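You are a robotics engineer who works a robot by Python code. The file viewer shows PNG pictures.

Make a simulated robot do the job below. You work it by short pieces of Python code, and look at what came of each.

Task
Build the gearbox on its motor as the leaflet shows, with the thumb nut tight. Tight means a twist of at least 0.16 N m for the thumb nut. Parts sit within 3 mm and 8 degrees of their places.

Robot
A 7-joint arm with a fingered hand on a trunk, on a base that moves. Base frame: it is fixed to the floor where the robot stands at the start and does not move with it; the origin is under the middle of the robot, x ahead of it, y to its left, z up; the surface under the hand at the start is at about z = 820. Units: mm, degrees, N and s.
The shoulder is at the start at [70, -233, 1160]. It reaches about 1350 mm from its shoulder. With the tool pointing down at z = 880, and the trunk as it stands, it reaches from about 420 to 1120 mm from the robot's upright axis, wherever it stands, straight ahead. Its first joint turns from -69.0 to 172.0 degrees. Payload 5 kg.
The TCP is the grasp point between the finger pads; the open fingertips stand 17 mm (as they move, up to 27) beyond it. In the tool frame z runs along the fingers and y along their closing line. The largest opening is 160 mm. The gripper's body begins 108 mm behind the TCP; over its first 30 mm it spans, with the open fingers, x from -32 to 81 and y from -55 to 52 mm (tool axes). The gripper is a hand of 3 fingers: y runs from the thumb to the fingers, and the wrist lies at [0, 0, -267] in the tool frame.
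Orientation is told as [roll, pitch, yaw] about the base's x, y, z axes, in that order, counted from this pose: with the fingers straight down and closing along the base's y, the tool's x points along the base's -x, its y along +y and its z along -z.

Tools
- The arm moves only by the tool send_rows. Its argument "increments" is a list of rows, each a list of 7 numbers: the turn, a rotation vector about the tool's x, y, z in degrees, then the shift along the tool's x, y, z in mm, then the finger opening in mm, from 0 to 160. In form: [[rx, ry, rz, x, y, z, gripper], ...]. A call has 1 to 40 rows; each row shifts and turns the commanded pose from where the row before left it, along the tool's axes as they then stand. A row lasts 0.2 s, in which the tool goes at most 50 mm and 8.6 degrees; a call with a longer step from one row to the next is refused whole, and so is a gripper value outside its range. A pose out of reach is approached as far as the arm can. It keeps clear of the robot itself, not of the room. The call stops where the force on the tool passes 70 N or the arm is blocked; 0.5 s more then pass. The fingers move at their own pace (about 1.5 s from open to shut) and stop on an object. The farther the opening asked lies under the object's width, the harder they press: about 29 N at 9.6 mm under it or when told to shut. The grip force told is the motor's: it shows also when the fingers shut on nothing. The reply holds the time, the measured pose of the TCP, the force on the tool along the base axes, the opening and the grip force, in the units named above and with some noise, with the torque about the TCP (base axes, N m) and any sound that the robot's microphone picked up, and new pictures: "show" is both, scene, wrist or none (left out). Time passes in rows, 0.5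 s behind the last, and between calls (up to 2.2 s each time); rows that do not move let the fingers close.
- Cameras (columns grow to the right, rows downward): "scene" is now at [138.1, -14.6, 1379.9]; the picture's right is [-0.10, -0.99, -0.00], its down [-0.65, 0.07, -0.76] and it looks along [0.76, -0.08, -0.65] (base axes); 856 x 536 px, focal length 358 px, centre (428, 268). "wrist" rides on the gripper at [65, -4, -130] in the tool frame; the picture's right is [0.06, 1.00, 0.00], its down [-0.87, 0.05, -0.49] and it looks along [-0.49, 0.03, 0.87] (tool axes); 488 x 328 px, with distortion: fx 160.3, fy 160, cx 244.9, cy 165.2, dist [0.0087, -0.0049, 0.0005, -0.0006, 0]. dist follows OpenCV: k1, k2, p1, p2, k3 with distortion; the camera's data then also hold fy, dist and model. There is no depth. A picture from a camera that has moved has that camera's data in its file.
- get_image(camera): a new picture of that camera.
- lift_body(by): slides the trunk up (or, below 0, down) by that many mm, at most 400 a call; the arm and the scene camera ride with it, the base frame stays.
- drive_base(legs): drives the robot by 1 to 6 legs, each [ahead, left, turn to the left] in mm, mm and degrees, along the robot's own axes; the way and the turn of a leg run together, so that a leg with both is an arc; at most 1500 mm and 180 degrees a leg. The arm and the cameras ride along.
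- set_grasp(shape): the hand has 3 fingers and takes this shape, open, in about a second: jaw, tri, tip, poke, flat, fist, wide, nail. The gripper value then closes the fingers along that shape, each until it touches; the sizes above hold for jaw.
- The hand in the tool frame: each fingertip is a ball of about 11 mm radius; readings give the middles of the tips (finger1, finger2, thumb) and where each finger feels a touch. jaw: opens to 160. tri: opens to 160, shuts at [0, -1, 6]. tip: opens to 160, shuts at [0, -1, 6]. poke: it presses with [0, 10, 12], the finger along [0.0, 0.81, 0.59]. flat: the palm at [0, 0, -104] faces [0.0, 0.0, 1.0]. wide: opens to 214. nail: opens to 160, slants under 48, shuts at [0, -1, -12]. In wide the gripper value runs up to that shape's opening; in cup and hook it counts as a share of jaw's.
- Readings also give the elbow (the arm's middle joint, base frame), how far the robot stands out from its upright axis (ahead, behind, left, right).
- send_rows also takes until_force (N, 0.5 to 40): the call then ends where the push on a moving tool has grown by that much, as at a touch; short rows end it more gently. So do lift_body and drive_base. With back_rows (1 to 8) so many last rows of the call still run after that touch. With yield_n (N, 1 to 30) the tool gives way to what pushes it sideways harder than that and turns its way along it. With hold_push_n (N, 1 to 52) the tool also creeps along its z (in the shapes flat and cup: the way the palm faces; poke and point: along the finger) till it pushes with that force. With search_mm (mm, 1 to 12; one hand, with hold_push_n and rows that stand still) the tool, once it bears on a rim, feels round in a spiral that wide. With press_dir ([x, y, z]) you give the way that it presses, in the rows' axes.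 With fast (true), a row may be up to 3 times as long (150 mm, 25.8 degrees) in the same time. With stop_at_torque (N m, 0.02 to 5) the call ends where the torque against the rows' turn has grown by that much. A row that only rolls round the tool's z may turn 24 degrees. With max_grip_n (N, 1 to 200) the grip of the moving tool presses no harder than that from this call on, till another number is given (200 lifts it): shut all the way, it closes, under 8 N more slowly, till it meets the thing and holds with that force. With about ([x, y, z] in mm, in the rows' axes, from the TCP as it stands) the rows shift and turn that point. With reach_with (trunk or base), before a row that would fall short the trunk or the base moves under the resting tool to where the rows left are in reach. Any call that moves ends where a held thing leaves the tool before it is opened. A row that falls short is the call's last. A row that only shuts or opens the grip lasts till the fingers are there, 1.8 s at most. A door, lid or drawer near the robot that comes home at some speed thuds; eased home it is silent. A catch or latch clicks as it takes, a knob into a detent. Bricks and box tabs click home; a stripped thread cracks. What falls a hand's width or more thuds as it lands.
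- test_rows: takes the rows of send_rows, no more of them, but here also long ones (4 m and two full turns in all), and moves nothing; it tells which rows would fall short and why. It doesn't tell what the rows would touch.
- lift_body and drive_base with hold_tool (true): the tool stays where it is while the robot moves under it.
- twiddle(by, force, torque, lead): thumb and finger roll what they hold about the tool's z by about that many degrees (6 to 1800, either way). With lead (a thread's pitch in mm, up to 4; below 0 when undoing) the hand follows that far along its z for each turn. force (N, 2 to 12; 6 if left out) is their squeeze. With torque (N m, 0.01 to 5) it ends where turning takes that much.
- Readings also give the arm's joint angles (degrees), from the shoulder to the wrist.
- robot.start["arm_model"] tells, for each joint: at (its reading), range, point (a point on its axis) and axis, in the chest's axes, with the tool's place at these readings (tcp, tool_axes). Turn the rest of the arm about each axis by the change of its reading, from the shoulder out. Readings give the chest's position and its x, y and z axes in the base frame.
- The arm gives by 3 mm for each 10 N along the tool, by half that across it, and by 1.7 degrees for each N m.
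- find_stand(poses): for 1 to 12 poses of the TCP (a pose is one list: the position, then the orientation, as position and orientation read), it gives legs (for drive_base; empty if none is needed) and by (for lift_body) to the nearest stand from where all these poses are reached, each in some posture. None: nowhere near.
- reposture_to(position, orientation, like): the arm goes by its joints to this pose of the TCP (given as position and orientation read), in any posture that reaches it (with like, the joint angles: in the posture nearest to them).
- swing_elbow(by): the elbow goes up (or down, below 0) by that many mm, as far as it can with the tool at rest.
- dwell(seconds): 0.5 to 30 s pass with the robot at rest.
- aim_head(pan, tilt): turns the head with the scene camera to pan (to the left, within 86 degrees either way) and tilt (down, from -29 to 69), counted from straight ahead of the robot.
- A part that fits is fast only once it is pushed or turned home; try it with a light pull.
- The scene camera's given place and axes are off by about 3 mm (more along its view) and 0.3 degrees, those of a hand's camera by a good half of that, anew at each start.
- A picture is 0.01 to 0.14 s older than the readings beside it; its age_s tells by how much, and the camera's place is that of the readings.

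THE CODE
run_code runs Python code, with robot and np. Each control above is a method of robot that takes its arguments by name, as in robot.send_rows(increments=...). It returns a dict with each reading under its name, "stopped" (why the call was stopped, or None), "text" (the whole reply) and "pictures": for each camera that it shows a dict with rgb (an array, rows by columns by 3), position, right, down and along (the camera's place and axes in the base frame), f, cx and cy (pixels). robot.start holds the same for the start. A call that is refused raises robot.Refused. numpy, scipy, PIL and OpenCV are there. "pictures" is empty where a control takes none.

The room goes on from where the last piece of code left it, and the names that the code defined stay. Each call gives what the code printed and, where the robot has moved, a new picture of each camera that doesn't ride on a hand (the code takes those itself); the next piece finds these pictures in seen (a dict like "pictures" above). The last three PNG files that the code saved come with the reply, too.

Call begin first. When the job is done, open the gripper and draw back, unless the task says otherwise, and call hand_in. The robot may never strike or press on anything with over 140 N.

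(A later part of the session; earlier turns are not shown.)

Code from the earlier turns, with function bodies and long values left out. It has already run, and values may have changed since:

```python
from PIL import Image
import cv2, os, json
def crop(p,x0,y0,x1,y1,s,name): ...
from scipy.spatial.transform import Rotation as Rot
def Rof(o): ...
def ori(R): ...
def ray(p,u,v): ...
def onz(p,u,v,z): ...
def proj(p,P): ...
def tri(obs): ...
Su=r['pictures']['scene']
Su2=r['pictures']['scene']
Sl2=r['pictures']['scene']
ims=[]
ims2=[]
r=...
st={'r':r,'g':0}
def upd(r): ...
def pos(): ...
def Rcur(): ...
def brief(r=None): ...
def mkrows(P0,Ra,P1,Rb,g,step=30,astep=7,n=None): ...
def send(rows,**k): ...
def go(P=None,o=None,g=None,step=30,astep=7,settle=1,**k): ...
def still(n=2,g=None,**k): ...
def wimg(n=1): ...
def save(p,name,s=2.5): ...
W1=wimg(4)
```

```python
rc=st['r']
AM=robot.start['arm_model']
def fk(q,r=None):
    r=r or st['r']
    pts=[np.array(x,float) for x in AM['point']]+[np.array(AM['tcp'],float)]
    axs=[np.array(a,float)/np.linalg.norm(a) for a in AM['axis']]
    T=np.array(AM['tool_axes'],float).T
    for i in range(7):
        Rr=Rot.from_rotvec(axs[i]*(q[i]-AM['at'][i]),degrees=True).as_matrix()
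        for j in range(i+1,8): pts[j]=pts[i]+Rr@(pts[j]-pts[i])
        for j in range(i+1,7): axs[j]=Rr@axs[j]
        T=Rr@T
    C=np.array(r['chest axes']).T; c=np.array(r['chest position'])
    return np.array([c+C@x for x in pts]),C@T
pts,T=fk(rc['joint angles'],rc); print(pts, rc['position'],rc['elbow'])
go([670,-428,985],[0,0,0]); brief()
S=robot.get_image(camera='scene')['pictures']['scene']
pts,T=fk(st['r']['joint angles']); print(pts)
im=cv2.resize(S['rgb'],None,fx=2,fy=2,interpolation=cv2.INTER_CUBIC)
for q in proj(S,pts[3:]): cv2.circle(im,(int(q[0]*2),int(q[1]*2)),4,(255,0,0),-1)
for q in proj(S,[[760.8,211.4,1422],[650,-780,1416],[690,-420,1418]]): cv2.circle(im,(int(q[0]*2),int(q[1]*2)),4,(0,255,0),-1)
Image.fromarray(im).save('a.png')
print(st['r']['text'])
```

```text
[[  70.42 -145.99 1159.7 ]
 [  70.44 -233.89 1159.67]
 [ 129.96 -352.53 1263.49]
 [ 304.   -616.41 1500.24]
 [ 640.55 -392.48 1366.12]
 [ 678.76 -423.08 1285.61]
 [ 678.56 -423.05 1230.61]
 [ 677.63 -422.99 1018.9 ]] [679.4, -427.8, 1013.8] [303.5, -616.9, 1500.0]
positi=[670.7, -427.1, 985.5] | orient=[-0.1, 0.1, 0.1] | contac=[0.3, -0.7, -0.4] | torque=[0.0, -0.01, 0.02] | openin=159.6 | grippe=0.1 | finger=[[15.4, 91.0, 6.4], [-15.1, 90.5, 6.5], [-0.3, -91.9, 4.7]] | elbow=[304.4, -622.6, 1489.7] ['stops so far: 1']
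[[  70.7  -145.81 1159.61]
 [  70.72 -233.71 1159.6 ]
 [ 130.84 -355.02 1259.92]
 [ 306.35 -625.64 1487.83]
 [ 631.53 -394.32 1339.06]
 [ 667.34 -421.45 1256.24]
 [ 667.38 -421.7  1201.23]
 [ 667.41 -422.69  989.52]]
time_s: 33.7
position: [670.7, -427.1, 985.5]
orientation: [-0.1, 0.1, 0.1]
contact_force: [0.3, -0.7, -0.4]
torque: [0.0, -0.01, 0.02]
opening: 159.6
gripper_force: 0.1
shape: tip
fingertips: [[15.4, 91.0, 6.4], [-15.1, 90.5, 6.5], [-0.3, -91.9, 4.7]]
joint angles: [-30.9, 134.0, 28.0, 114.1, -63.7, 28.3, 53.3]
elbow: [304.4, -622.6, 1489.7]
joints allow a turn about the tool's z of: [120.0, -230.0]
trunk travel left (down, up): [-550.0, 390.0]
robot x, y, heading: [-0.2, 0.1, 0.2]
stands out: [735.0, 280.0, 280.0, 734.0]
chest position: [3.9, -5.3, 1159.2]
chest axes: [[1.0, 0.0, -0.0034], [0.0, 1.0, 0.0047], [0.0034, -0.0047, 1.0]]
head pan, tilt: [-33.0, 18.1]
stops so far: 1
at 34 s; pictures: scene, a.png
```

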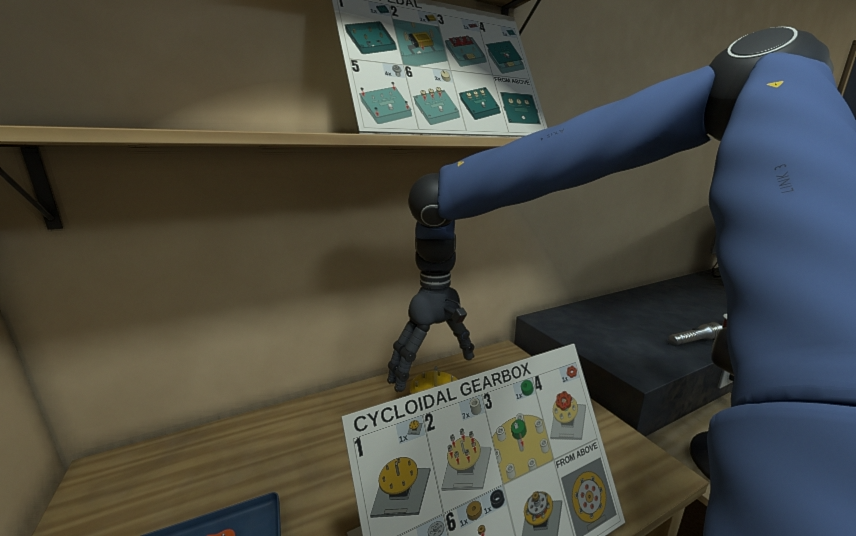

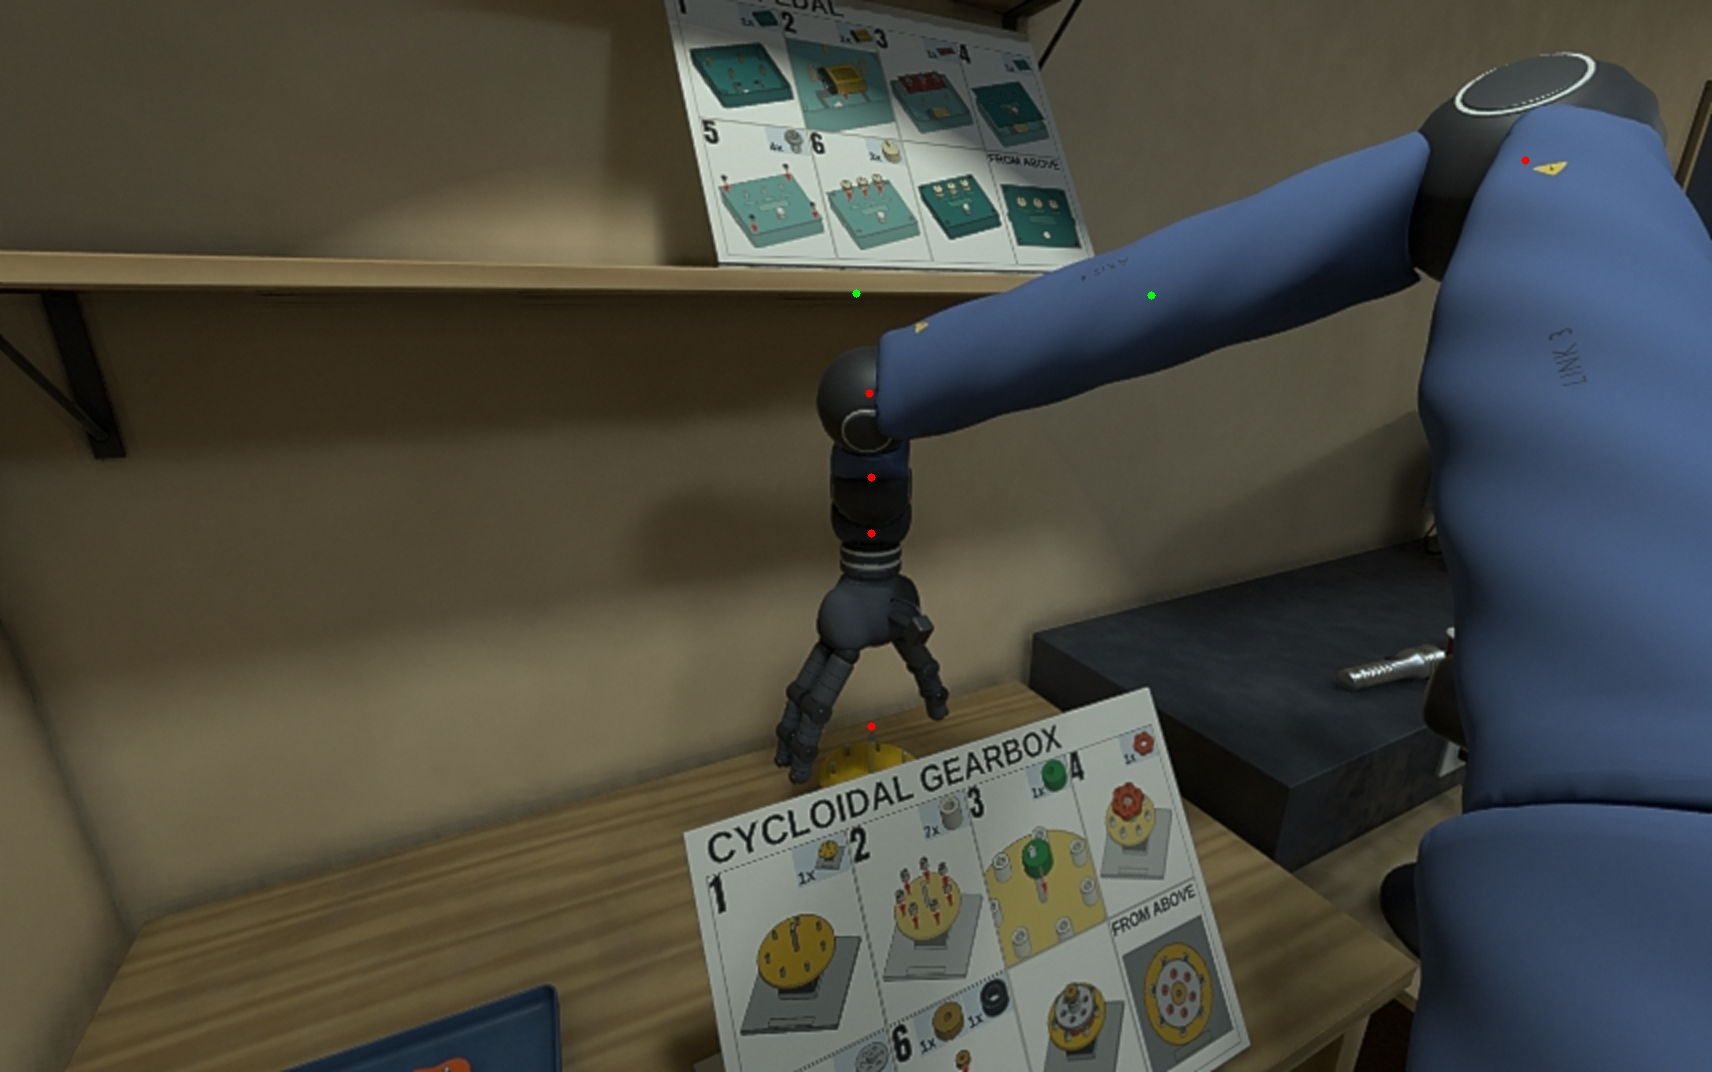

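```python
def segd(a,b,f,n=25): return min(f(a+(b-a)*t) for t in np.linspace(0,1,n))
def d_shelf(p):
    xe=760.8+(p[1]-211.4)*(110.5/991.4)
    return np.hypot(max(0,(xe-p[0])*0.994),max(0,1416-p[2]))
LA=np.array([513,-172,1081.]);LB=np.array([462,-595,1081.]);LC=np.array([364,-154,820.])
def d_seg(p,a,b):
    t=np.clip((p-a)@(b-a)/((b-a)@(b-a)),0,1); return np.linalg.norm(p-a-t*(b-a))
def d_leaf(p): return min(d_seg(p,LA,LB),d_seg(p,LA,LC))
def d_wall(p): return (300.4-(p[0]-392)*0.118-p[1])*0.993
def clr():
    pts,T=fk(st['r']['joint angles']); off=pos()-pts[7]; pts[4:]+=off
    f=lambda d:(segd(pts[3],pts[4],d),segd(pts[4],pts[7]-T[:,2]*110,d))
    print('clear(axis) shelf %.0f/%.0f leaf %.0f/%.0f wall %.0f/%.0f'%(*f(d_shelf),*f(d_leaf),*f(d_wall)),'q',st['r']['joint angles'])
clr()
go([700,-462,960],[0,0,0]); brief(); clr()
a=robot.get_image(camera='wrist')['pictures']['wrist'];b=robot.get_image(camera='wrist')['pictures']['wrist']
print(np.abs(a['rgb'].astype(int)-b['rgb']).mean(),a['position'],b['position'],a['age_s'],b['age_s'])
still(3);W2=wimg(4); crop(W2,160,80,330,230,7,'a.png')
crop(W1,170,70,290,190,8,'b.png')
```

```text
clear(axis) shelf 99/99 leaf 294/187 wall 666/666 q [-30.9, 134.0, 28.0, 114.1, -63.7, 28.3, 53.3]
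positi=[699.5, -461.7, 960.6] | orient=[-0.3, -0.2, 0.0] | contac=[-0.3, -0.2, -0.5] | torque=[0.0, 0.03, 0.01] | openin=159.6 | grippe=0.1 | finger=[[15.4, 91.0, 6.4], [-15.1, 90.5, 6.5], [-0.3, -91.9, 4.7]] | elbow=[321.7, -626.0, 1474.7] ['stops so far: 1']
clear(axis) shelf 105/108 leaf 288/215 wall 694/694 q [-33.8, 133.9, 25.8, 109.2, -62.1, 27.2, 48.9]
9.238606640677062 [ 633.7 -466.3 1089.1] [ 633.7 -466.3 1089.1] 0.121 0.121
at 36 s; pictures: scene, a.png, b.png
```

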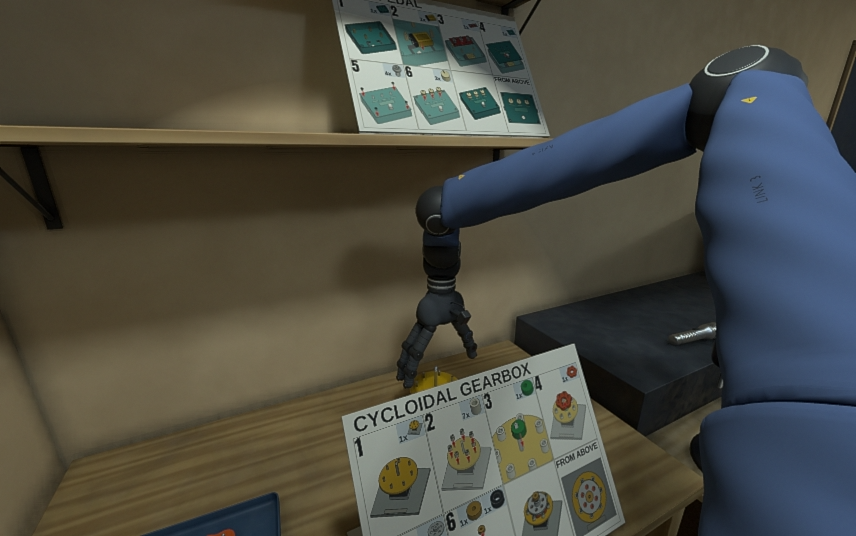

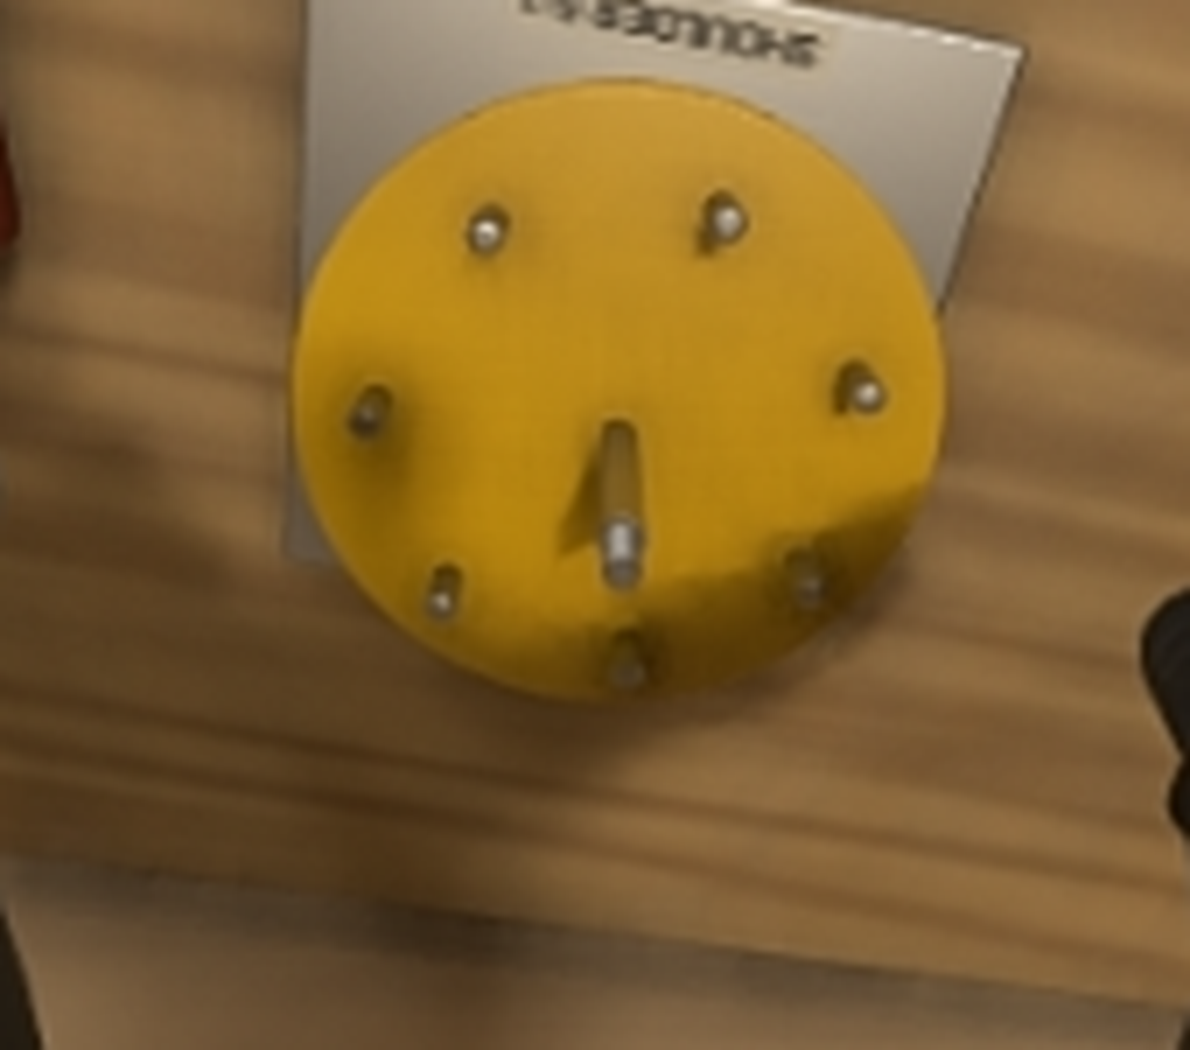

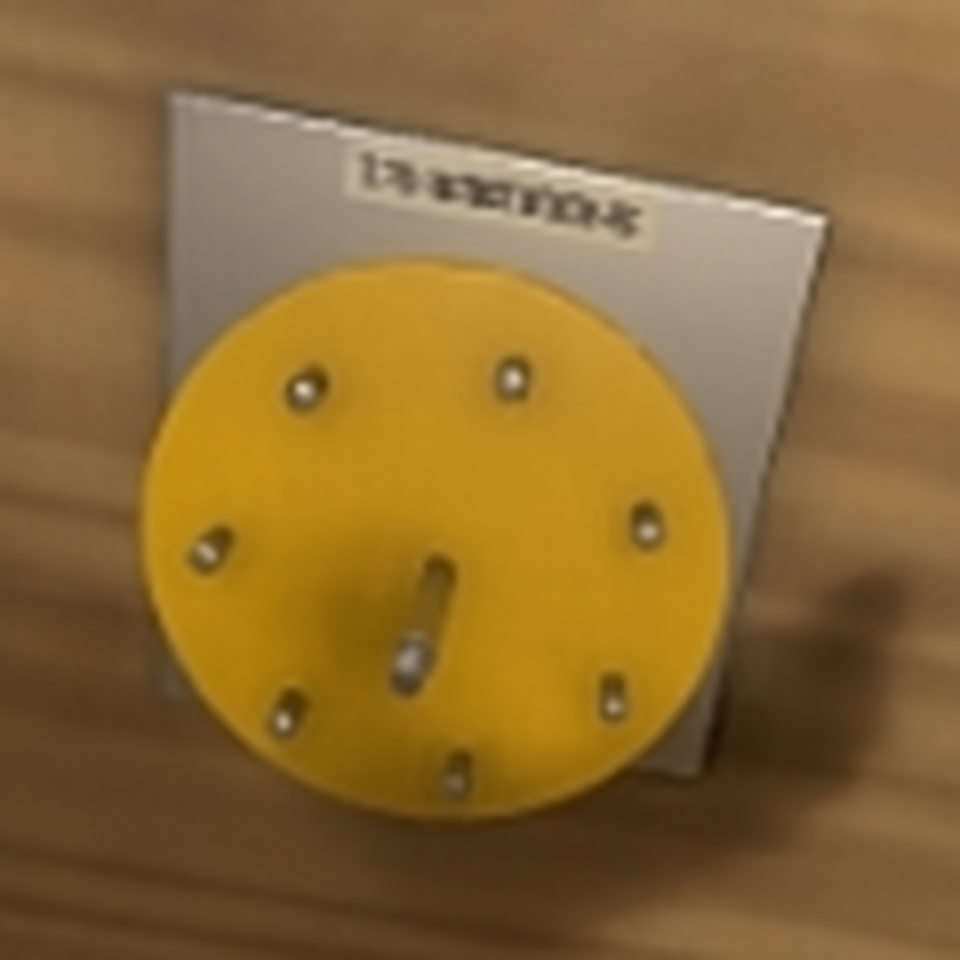

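```python
p2=[(487,232),(727,219),(867,394),(808,585),(627,670),(441,600),(366,420),(622,570)]
p1=[(304,390),(513,379),(648,529),(613,705),(455,781),(285,720),(205,552),(407,680)]
for a,b in zip(p2,p1): print(tri([(W2,160+a[0]/7-.5,80+a[1]/7-.5),(W1,170+b[0]/8-.5,70+b[1]/8-.5)]))
L=[]
for i in range(8):
    r=still(1,show='wrist'); w=r['pictures']['wrist']; R=Rcur()
    L.append([*r['position'],*r['orientation'],*r['contact_force']])
    print(R.T@(w['position']-pos()), np.round(R.T@w['along'],4).tolist(), np.round(R.T@w['right'],4).tolist(), w['rgb'].mean(), r['time_s'])
print(np.array(L)); print(np.std(L,0))
```

```text
(array([ 671.15, -481.96,  908.89]), [array([-0.02, -0.12]), array([0.02, 0.12])])
(array([ 667.51, -444.54,  905.78]), [array([-0.  , -0.05]), array([0.01, 0.06])])
(array([ 693.88, -417.88,  907.56]), [array([ 0.02, -0.12]), array([-0.01,  0.12])])
(array([ 731.44, -422.13,  907.56]), [array([-0.05,  0.2 ]), array([ 0.04, -0.14])])
(array([ 749.8 , -454.25,  910.92]), [array([ 0.01, -0.01]), array([-0.01,  0.03])])
(array([ 739.94, -490.07,  905.76]), [array([-0.06,  0.13]), array([ 0.05, -0.08])])
(array([ 700.81, -500.68,  915.29]), [array([ 0.03, -0.18]), array([-0.02,  0.17])])
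(array([ 708.82, -458.79,  948.29]), [array([-0.06,  0.22]), array([ 0.05, -0.14])])
[  65.35   -5.17 -128.7 ] [-0.4906, 0.0313, 0.8709] [0.0617, 0.9981, -0.001] 70.06251041250167 35.8
[  65.35   -5.17 -128.7 ] [-0.4906, 0.0313, 0.8709] [0.0617, 0.9981, -0.001] 77.1963443789151 36.1
[  65.35   -5.17 -128.7 ] [-0.4906, 0.0312, 0.8709] [0.0617, 0.9981, -0.001] 70.00109331267493 36.4
[  65.35   -5.17 -128.6 ] [-0.4906, 0.0313, 0.8709] [0.0617, 0.9981, -0.001] 72.64066665000666 36.7
[  65.35   -5.17 -128.7 ] [-0.4906, 0.0313, 0.8709] [0.0617, 0.9981, -0.001] 70.34953726842596 37.0
[  65.35   -5.17 -128.7 ] [-0.4906, 0.0312, 0.8709] [0.0617, 0.9981, -0.001] 76.42851401106225 37.3
[  65.35   -5.17 -128.7 ] [-0.4906, 0.0313, 0.8709] [0.0617, 0.9981, -0.001] 74.58242328068772 37.6
[  65.35   -5.17 -128.7 ] [-0.4906, 0.0313, 0.8709] [0.0617, 0.9981, -0.001] 74.97738196388111 37.9
[[ 699.5 -461.7  960.6   -0.3   -0.2    0.    -0.7   -0.6   -0.2]
 [ 699.5 -461.7  960.6   -0.3   -0.2    0.     0.4    1.    -0.3]
 [ 699.5 -461.7  960.6   -0.3   -0.2    0.    -1.    -0.2   -0.4]
 [ 699.5 -461.7  960.7   -0.3   -0.2    0.    -0.1   -0.1   -0.5]
 [ 699.5 -461.7  960.6   -0.3   -0.2    0.    -0.7    0.1   -0.5]
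 [ 699.5 -461.7  960.6   -0.3   -0.2    0.    -0.1    0.1   -0.5]
 [ 699.5 -461.7  960.6   -0.3   -0.2    0.    -0.3   -0.3   -0.4]
 [ 699.5 -461.7  960.6   -0.3   -0.2    0.     0.6   -0.5   -0.5]]
[0.   0.   0.03 0.   0.   0.   0.52 0.47 0.11]
at 38 s; pictures: scene
```

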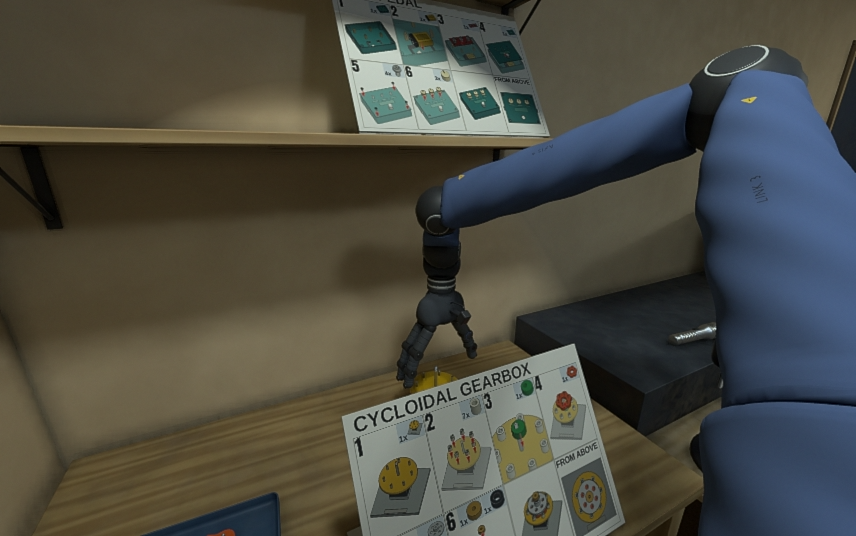

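```python
MV=[W2]
for P,yaw in [([708,-459,920],0),([708,-459,920],-45),([708,-459,920],-90),([708,-459,920],-20),([708,-459,920],45),([708,-459,920],90),([708,-459,920],135),([708,-459,920],180)]:
    r=go(P,[0,0,yaw],step=15,settle=3); 
    if r['stopped']: break
    w=wimg(4); MV.append(w); print(yaw,r['position'],r['orientation'],w['R'].T@(w['position']-w['tcp'])); clr()
def tile(ims,nc,name):
    while len(ims)%nc: ims=ims+[np.zeros_like(ims[0])]
    Image.fromarray(np.vstack([np.hstack(ims[i:i+nc]) for i in range(0,len(ims),nc)])).save(name)
def zoom(p,c,h,s,w=None):
    w=w or h
    M=np.array([[s,0,-(c[0]-w)*s],[0,s,-(c[1]-h)*s]],float)
    return cv2.warpAffine(p['rgb'],M,(int(2*w*s),int(2*h*s)),flags=cv2.INTER_CUBIC)
tile([zoom(w,proj(w,[708,-459,900]),70,4) for w in MV[1:]],3,'a.png')
```

```text
0 [709.3, -460.7, 919.5] [0.2, 0.0, 0.0] [  67.     -3.94 -130.81]
clear(axis) shelf 130/145 leaf 264/220 wall 697/697 q [-37.6, 133.8, 25.8, 108.7, -59.3, 24.8, 49.7]
-45 [708.5, -459.4, 919.8] [0.1, 0.1, -45.2] [  66.82   -4.67 -130.29]
clear(axis) shelf 131/143 leaf 261/220 wall 695/695 q [-39.8, 131.3, 30.7, 108.5, -63.9, 23.3, 93.8]
-90 [707.2, -457.6, 918.6] [-0.1, 0.2, -90.1] [  66.25   -4.74 -131.66]
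clear(axis) shelf 134/144 leaf 257/219 wall 695/695 q [-42.1, 129.2, 35.1, 108.3, -67.5, 21.9, 137.8]
-20 [706.8, -459.2, 921.0] [-0.1, -0.4, -19.8] [  64.87   -4.67 -131.15]
clear(axis) shelf 131/143 leaf 262/217 wall 695/695 q [-38.3, 132.7, 28.0, 109.0, -61.4, 23.7, 69.4]
45 [708.1, -459.3, 920.8] [0.3, 0.2, 45.0] [  64.87   -2.64 -130.19]
clear(axis) shelf 128/144 leaf 265/219 wall 694/694 q [-37.2, 134.9, 24.8, 108.7, -58.4, 25.6, 5.3]
90 [707.3, -458.6, 919.2] [-0.1, 0.1, 89.7] [  65.61   -4.87 -131.38]
clear(axis) shelf 130/146 leaf 263/217 wall 693/693 q [-36.4, 135.9, 23.0, 109.1, -56.5, 25.6, -38.8]
135 [708.8, -459.7, 920.3] [0.2, 0.0, 135.2] [  64.15   -3.92 -130.01]
clear(axis) shelf 128/145 leaf 265/219 wall 694/694 q [-36.5, 135.8, 23.1, 108.9, -56.7, 25.7, -84.7]
180 [708.4, -459.4, 920.0] [0.0, 0.0, 179.8] [  64.98   -5.73 -130.8 ]
clear(axis) shelf 128/145 leaf 265/218 wall 694/694 q [-36.0, 136.5, 21.9, 109.1, -55.3, 26.0, -128.8]
at 56 s; pictures: scene, a.png
```

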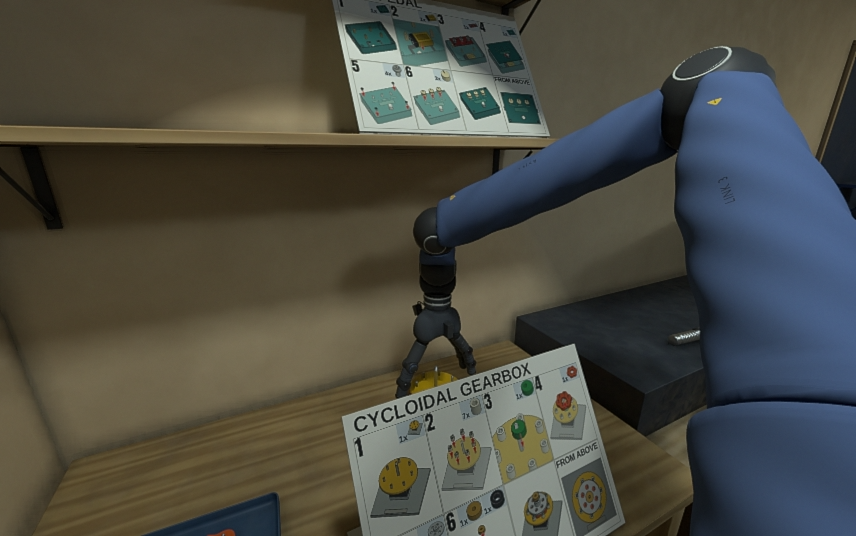

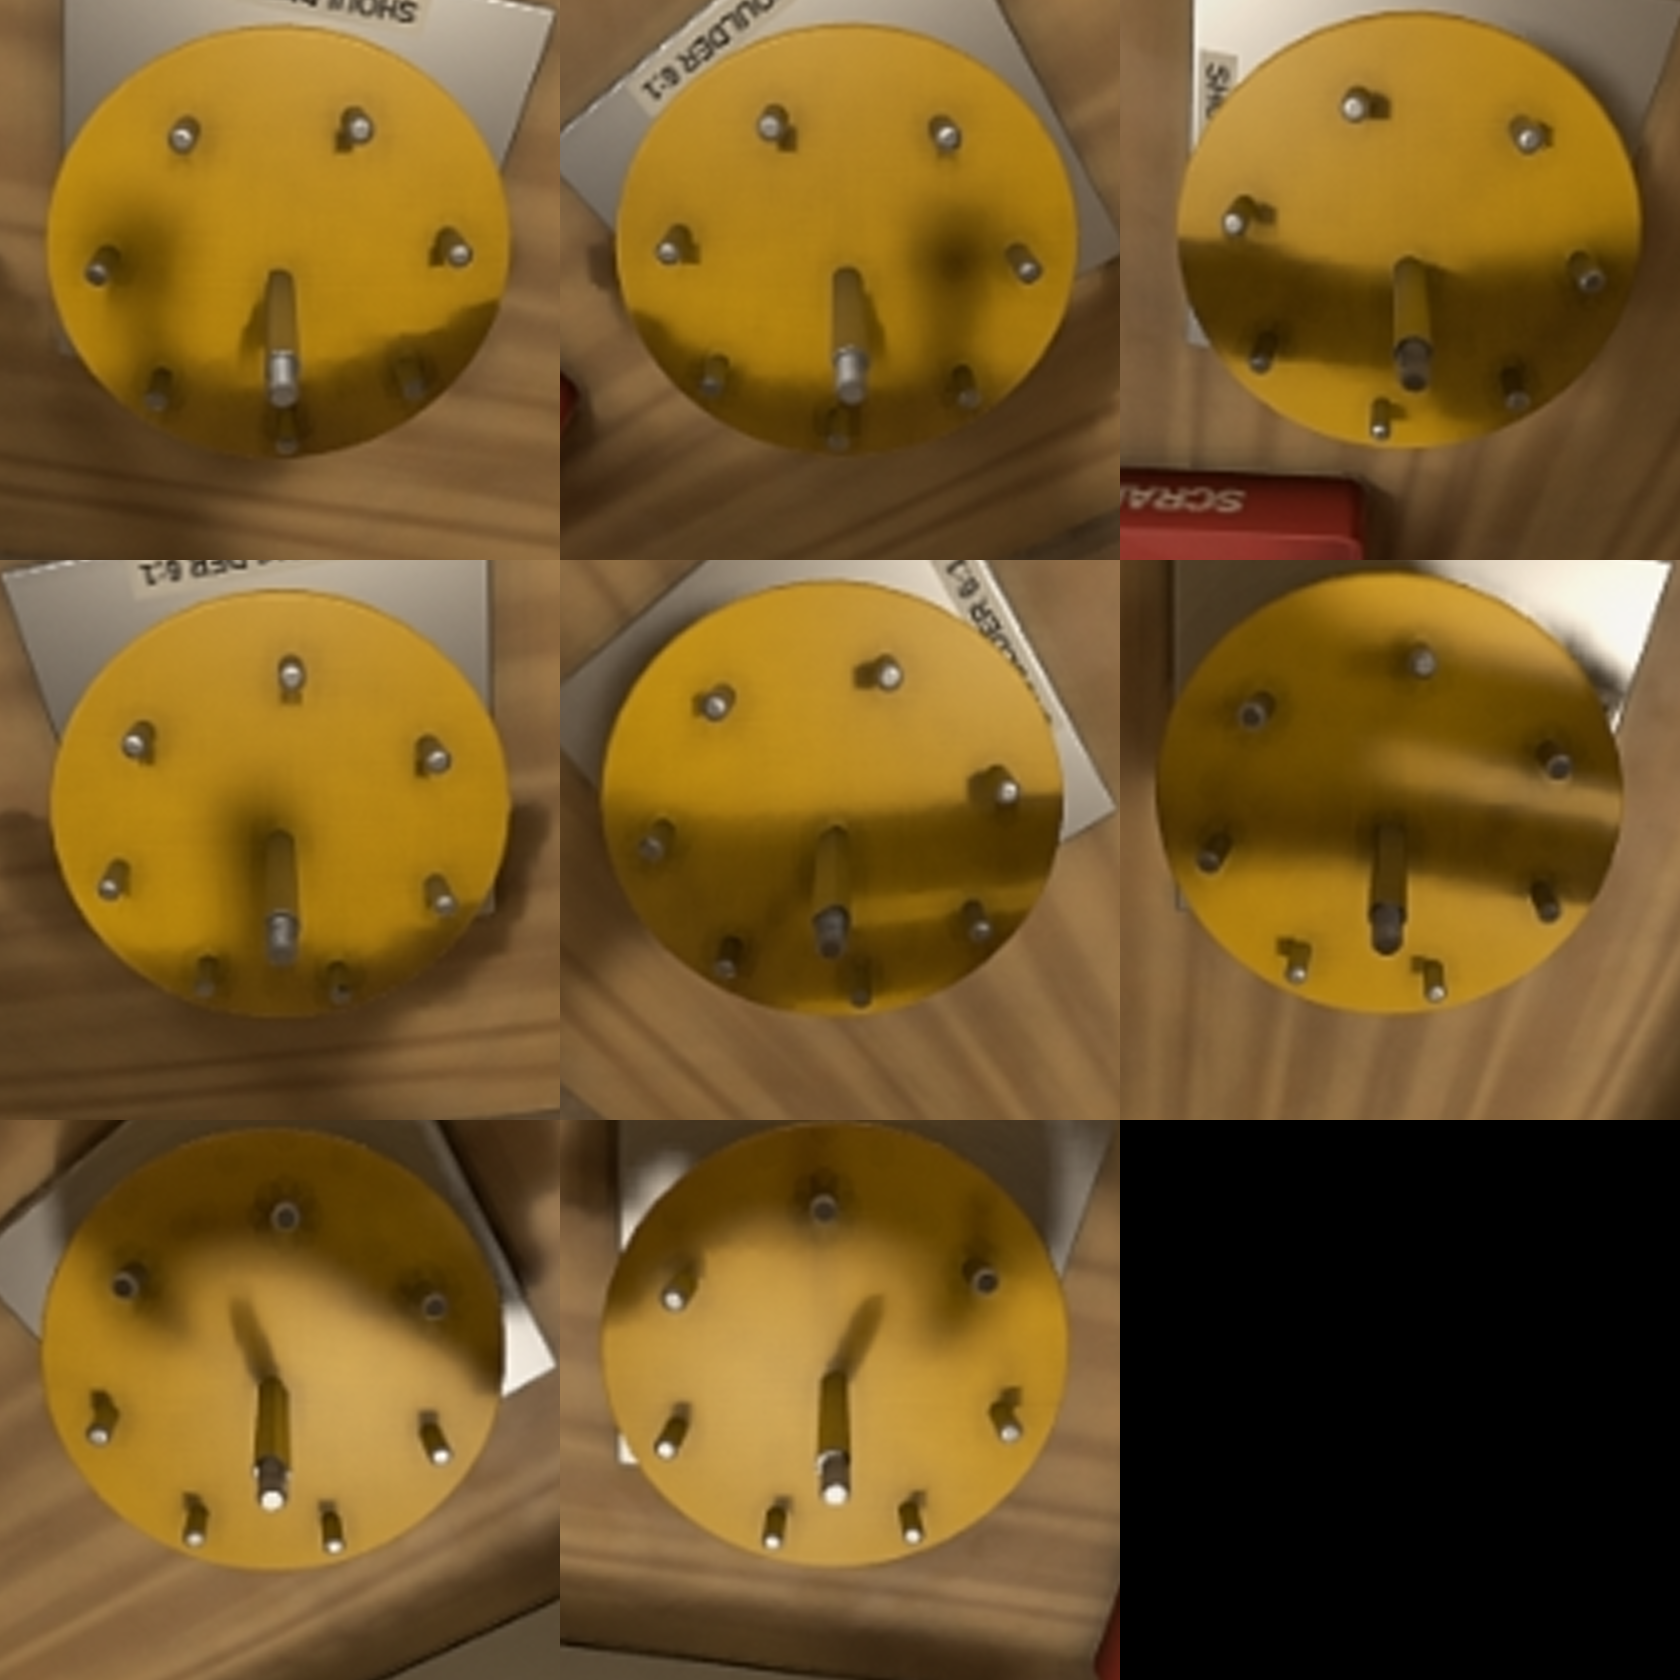

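```python
from scipy.optimize import least_squares
from scipy import ndimage as ndi
picks=[
[(183,135),(360,127),(459,253),(414,385),(285,443),(157,400),(97,272),(284,390)],
[(771,124),(947,135),(1028,270),(967,397),(838,440),(713,380),(669,250),(850,389)],
[(1354,105),(1528,139),(1591,281),(1518,399),(1380,430),(1260,363),(1235,223),(1414,377)],
[(291,675),(438,760),(444,903),(342,995),(205,985),(110,887),(134,744),(283,950)],
[(715,706),(889,677),(1008,792),(981,929),(861,997),(728,966),(650,848),(831,944)],
[(1253,714),(1423,662),(1559,767),(1549,910),(1436,993),(1297,973),(1209,860),(1386,939)],
[(285,1217),(434,1307),(441,1456),(334,1546),(194,1537),(98,1434),(125,1286),(272,1498)],
[(823,1209),(986,1280),(1010,1432),(913,1535),(772,1542),(666,1448),(675,1299),(834,1494)]]
def gray_map(w):
    f=w['f32']; return f[...,2]/(f[...,0]+4)
def refine(w,uv,rad):
    g=gray_map(w); uv=np.array(uv,float)
    for it in range(5):
        yy,xx=np.mgrid[-8:8.01:.25,-8:8.01:.25]
        v=ndi.map_coordinates(g,[uv[1]+yy,uv[0]+xx],order=1)
        m=np.hypot(xx,yy)<rad
        lo=np.percentile(v[m],15); hi=v[m].max()
        wt=np.clip((v-lo)/(hi-lo)-0.4,0,0.4)*m
        uv=uv+[(wt*xx).sum()/wt.sum(),(wt*yy).sum()/wt.sum()]
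    return uv
obs=[]
C0=np.array([708,-459.])
for k,(w,pk) in enumerate(zip(MV[1:],picks)):
    c=proj(w,[708,-459,900]); ox,oy=(k%3)*560,(k//3)*560
    for j,(u,v) in enumerate(pk):
        uv=np.array([(u-ox)/4+c[0]-70,(v-oy)/4+c[1]-70])
        if j<7:
            P=onz(w,*uv,908); a=np.degrees(np.arctan2(P[1]-C0[1],P[0]-C0[0])); idx=int(round((a-6)/(360/7)))%7
            uv2=refine(w,uv,4.5)
            if np.linalg.norm(uv2-uv)<1.0: uv=uv2
        else: idx=7
        obs.append((k+1,idx,uv))
def corr(w,he):
    A=np.stack([w['right'],w['down'],w['along']],1); U,_,Vt=np.linalg.svd(A); A=U@Vt
    q=dict(w); q['position']=w['position']+A@he[:3]; B=A@Rot.from_rotvec(he[3:6],degrees=True).as_matrix()
    q['right'],q['down'],q['along']=B.T; return q
def model(x):
    a=np.radians(x[3]+np.arange(7)*360/7)
    return np.vstack([np.stack([x[0]+x[2]*np.cos(a),x[1]+x[2]*np.sin(a),np.full(7,x[4])],1),[x[0],x[1],x[5]]])
def res(x,usehe=1):
    M=model(x); ws=[corr(w,x[6:12]*usehe) for w in MV]
    return np.concatenate([proj(ws[k],M[i])-uv for k,i,uv in obs]+[x[6:9]/2*.2,x[9:12]/.2*.2])
for u in (0,1):
    s=least_squares(res,[708,-459,42,6,908,945]+[0]*6,args=(u,),loss='soft_l1',f_scale=.3)
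    e=res(s.x,u)[:-6].reshape(8,8,2); print(s.x,np.sqrt((e**2).mean())); print(e.mean(1).T); print(e.std(1).T)
```

```text
[ 710.08 -458.82   44.28    6.6   907.23  947.8     0.      0.      0.
    0.      0.      0.  ] 0.6281526138769384
[[ 0.31 -0.23  0.14  0.76  0.17  0.27  0.09  1.5 ]
 [ 0.03  0.    0.91 -0.45  0.34  0.24 -0.71 -0.14]]
[[0.26 0.32 0.3  0.22 0.08 0.29 0.21 0.21]
 [0.29 0.48 0.23 0.4  0.22 0.38 0.23 0.48]]
[ 710.19 -458.68   47.54    6.54  903.66  947.57    0.06   -0.06   -8.38
    0.24    0.08    0.04] 0.5311805207130457
[[ 0.01 -0.5  -0.27  0.49  0.04  0.   -0.3   0.98]
 [-0.01 -0.14  0.67 -0.48  0.47  0.39 -0.59 -0.11]]
[[0.25 0.32 0.29 0.24 0.08 0.29 0.19 0.19]
 [0.27 0.5  0.23 0.4  0.24 0.35 0.23 0.45]]
at 56 s; pictures: none, as the robot has not moved
```

```python
CAMR=None
for w in MV:
    A=np.stack([w['right'],w['down'],w['along']],1); print(np.round(w['R'].T@A[:,2],4).tolist(),np.round(w['R'].T@A[:,0],4).tolist())
CAMR=np.mean([w['R'].T@np.stack([w['right'],w['down'],w['along']],1) for w in MV],0)
CAMP=np.mean([w['R'].T@(w['position']-w['tcp']) for w in MV],0); print(CAMP)
def fromtcp(w,al=1,ar=1):
    q=dict(w); q['position']=al*(w['tcp']+w['R']@CAMP)+(1-al)*w['position']
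    B=ar*(w['R']@CAMR)+(1-ar)*np.stack([w['right'],w['down'],w['along']],1); q['right'],q['down'],q['along']=B.T; return q
MV0=list(MV)
for al,ar in [(0,0),(1,1),(1,0),(0,1),(.5,.5)]:
    def res(x):
        M=model(x); ws=[corr(fromtcp(w,al,ar),x[6:12]) for w in MV0]
        return np.concatenate([proj(ws[k],M[i])-uv for k,i,uv in obs]+[x[6:9]/2*2,x[9:12]/.2*2])
    s=least_squares(res,[708,-459,42,6,908,945]+[0]*6)
    e=res(s.x)[:-6].reshape(8,8,2); print(al,ar,s.x,np.sqrt((e**2).mean())); print(e.mean(1).T)
```

```text
[-0.4907, 0.0313, 0.8708] [0.0617, 0.9981, -0.001]
[-0.491, 0.0295, 0.8706] [0.062, 0.9981, 0.0012]
[-0.4907, 0.03, 0.8708] [0.0619, 0.9981, 0.0005]
[-0.4911, 0.0313, 0.8705] [0.0647, 0.998, 0.0007]
[-0.4907, 0.0308, 0.8708] [0.0613, 0.9981, -0.0008]
[-0.4899, 0.0302, 0.8713] [0.0615, 0.9981, -0.0001]
[-0.4894, 0.0321, 0.8715] [0.0615, 0.9982, -0.0022]
[-0.49, 0.0293, 0.8712] [0.0654, 0.9978, 0.0032]
[-0.4886, 0.0312, 0.872] [0.0634, 0.998, -0.0002]
[  65.54   -4.49 -130.56]
0 0 [ 710.03 -458.57   44.41    6.57  906.88  947.57    0.35   -0.07   -0.12
    0.01    0.02    0.  ] 0.5385913975266868
[[ 0.15 -0.49 -0.32  0.58 -0.04 -0.11 -0.5   0.8 ]
 [-0.05 -0.23  0.62 -0.6   0.45  0.45 -0.56 -0.14]]
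1 1 [ 710.57 -459.1    44.81    6.56  905.2   946.27    0.28   -0.59   -0.27
    0.02    0.02    0.  ] 0.7075362036873153
[[ 0.08 -0.7   0.12  0.06  1.1  -0.69 -0.11  0.22]
 [-0.84 -0.92  0.97  0.84  0.77 -0.12 -0.31 -0.49]]
1 0 [ 710.64 -459.18   44.86    6.57  905.03  946.16    0.28   -0.63   -0.3
    0.02    0.02    0.  ] 0.7234999514666431
[[ 0.2  -0.6   0.12 -0.03  1.05 -1.04  0.17  0.21]
 [-0.93 -0.94  0.86  0.8   0.82 -0.07 -0.38 -0.27]]
0 1 [ 709.96 -458.49   44.38    6.56  907.01  947.67    0.35   -0.03   -0.14
    0.01    0.02    0.01] 0.5743501884210042
[[ 0.03 -0.58 -0.32  0.67  0.01  0.23 -0.79  0.82]
 [ 0.04 -0.21  0.73 -0.56  0.39  0.39 -0.48 -0.36]]
0.5 0.5 [ 710.29 -458.84   44.46    6.56  906.54  947.28    0.32   -0.14   -0.09
    0.01    0.02    0.  ] 0.5367159119203009
[[ 0.12 -0.6  -0.1   0.32  0.53 -0.41 -0.31  0.51]
 [-0.45 -0.57  0.8   0.13  0.61  0.16 -0.43 -0.31]]
at 56 s; pictures: none, as the robot has not moved
```

```python
go([706,-459,930],[0,0,90],step=15);go([700,-459,972],[0,0,0],step=15); clr()
go([680,-250,972],[0,0,0],g=160); clr()
robot.aim_head(pan=-3,tilt=35)
go([640,-60,965],[0,0,0]); clr()
go([600,50,940],[0,0,0],settle=3); clr(); brief()
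T1=wimg(4); save(T1,'a.png',3)
```

```text
clear(axis) shelf 94/94 leaf 291/218 wall 695/695 q [-37.6, 129.3, 35.6, 108.2, -71.3, 25.3, 46.2]
clear(axis) shelf 116/116 leaf 277/172 wall 501/501 q [-44.1, 141.8, 48.0, 117.0, -65.5, 25.8, 71.4]
clear(axis) shelf 146/146 leaf 261/152 wall 366/365 q [-65.7, 147.0, 80.5, 118.4, -83.6, 19.3, 85.0]
clear(axis) shelf 147/147 leaf 260/151 wall 368/364 q [-65.8, 146.8, 80.6, 118.6, -83.2, 19.3, 85.2]
positi=[646.7, -95.5, 965.7] | orient=[0.9, -0.1, -0.1] | contac=[-0.2, -0.4, -0.2] | torque=[-0.02, 0.0, 0.02] | openin=159.6 | grippe=0.1 | finger=[[15.4, 91.0, 6.4], [-15.1, 90.5, 6.5], [-0.3, -91.9, 4.7]] | elbow=[521.7, -508.9, 1354.6] ['out of reach, approached as far as the arm can: row 1 (row 1: joint 1, 2, 5 at its end (1 is at the shoulder); short by 24.0 mm and 0.0 degrees)', 'stops so far: 1']
at 68 s; pictures: scene, a.png
```

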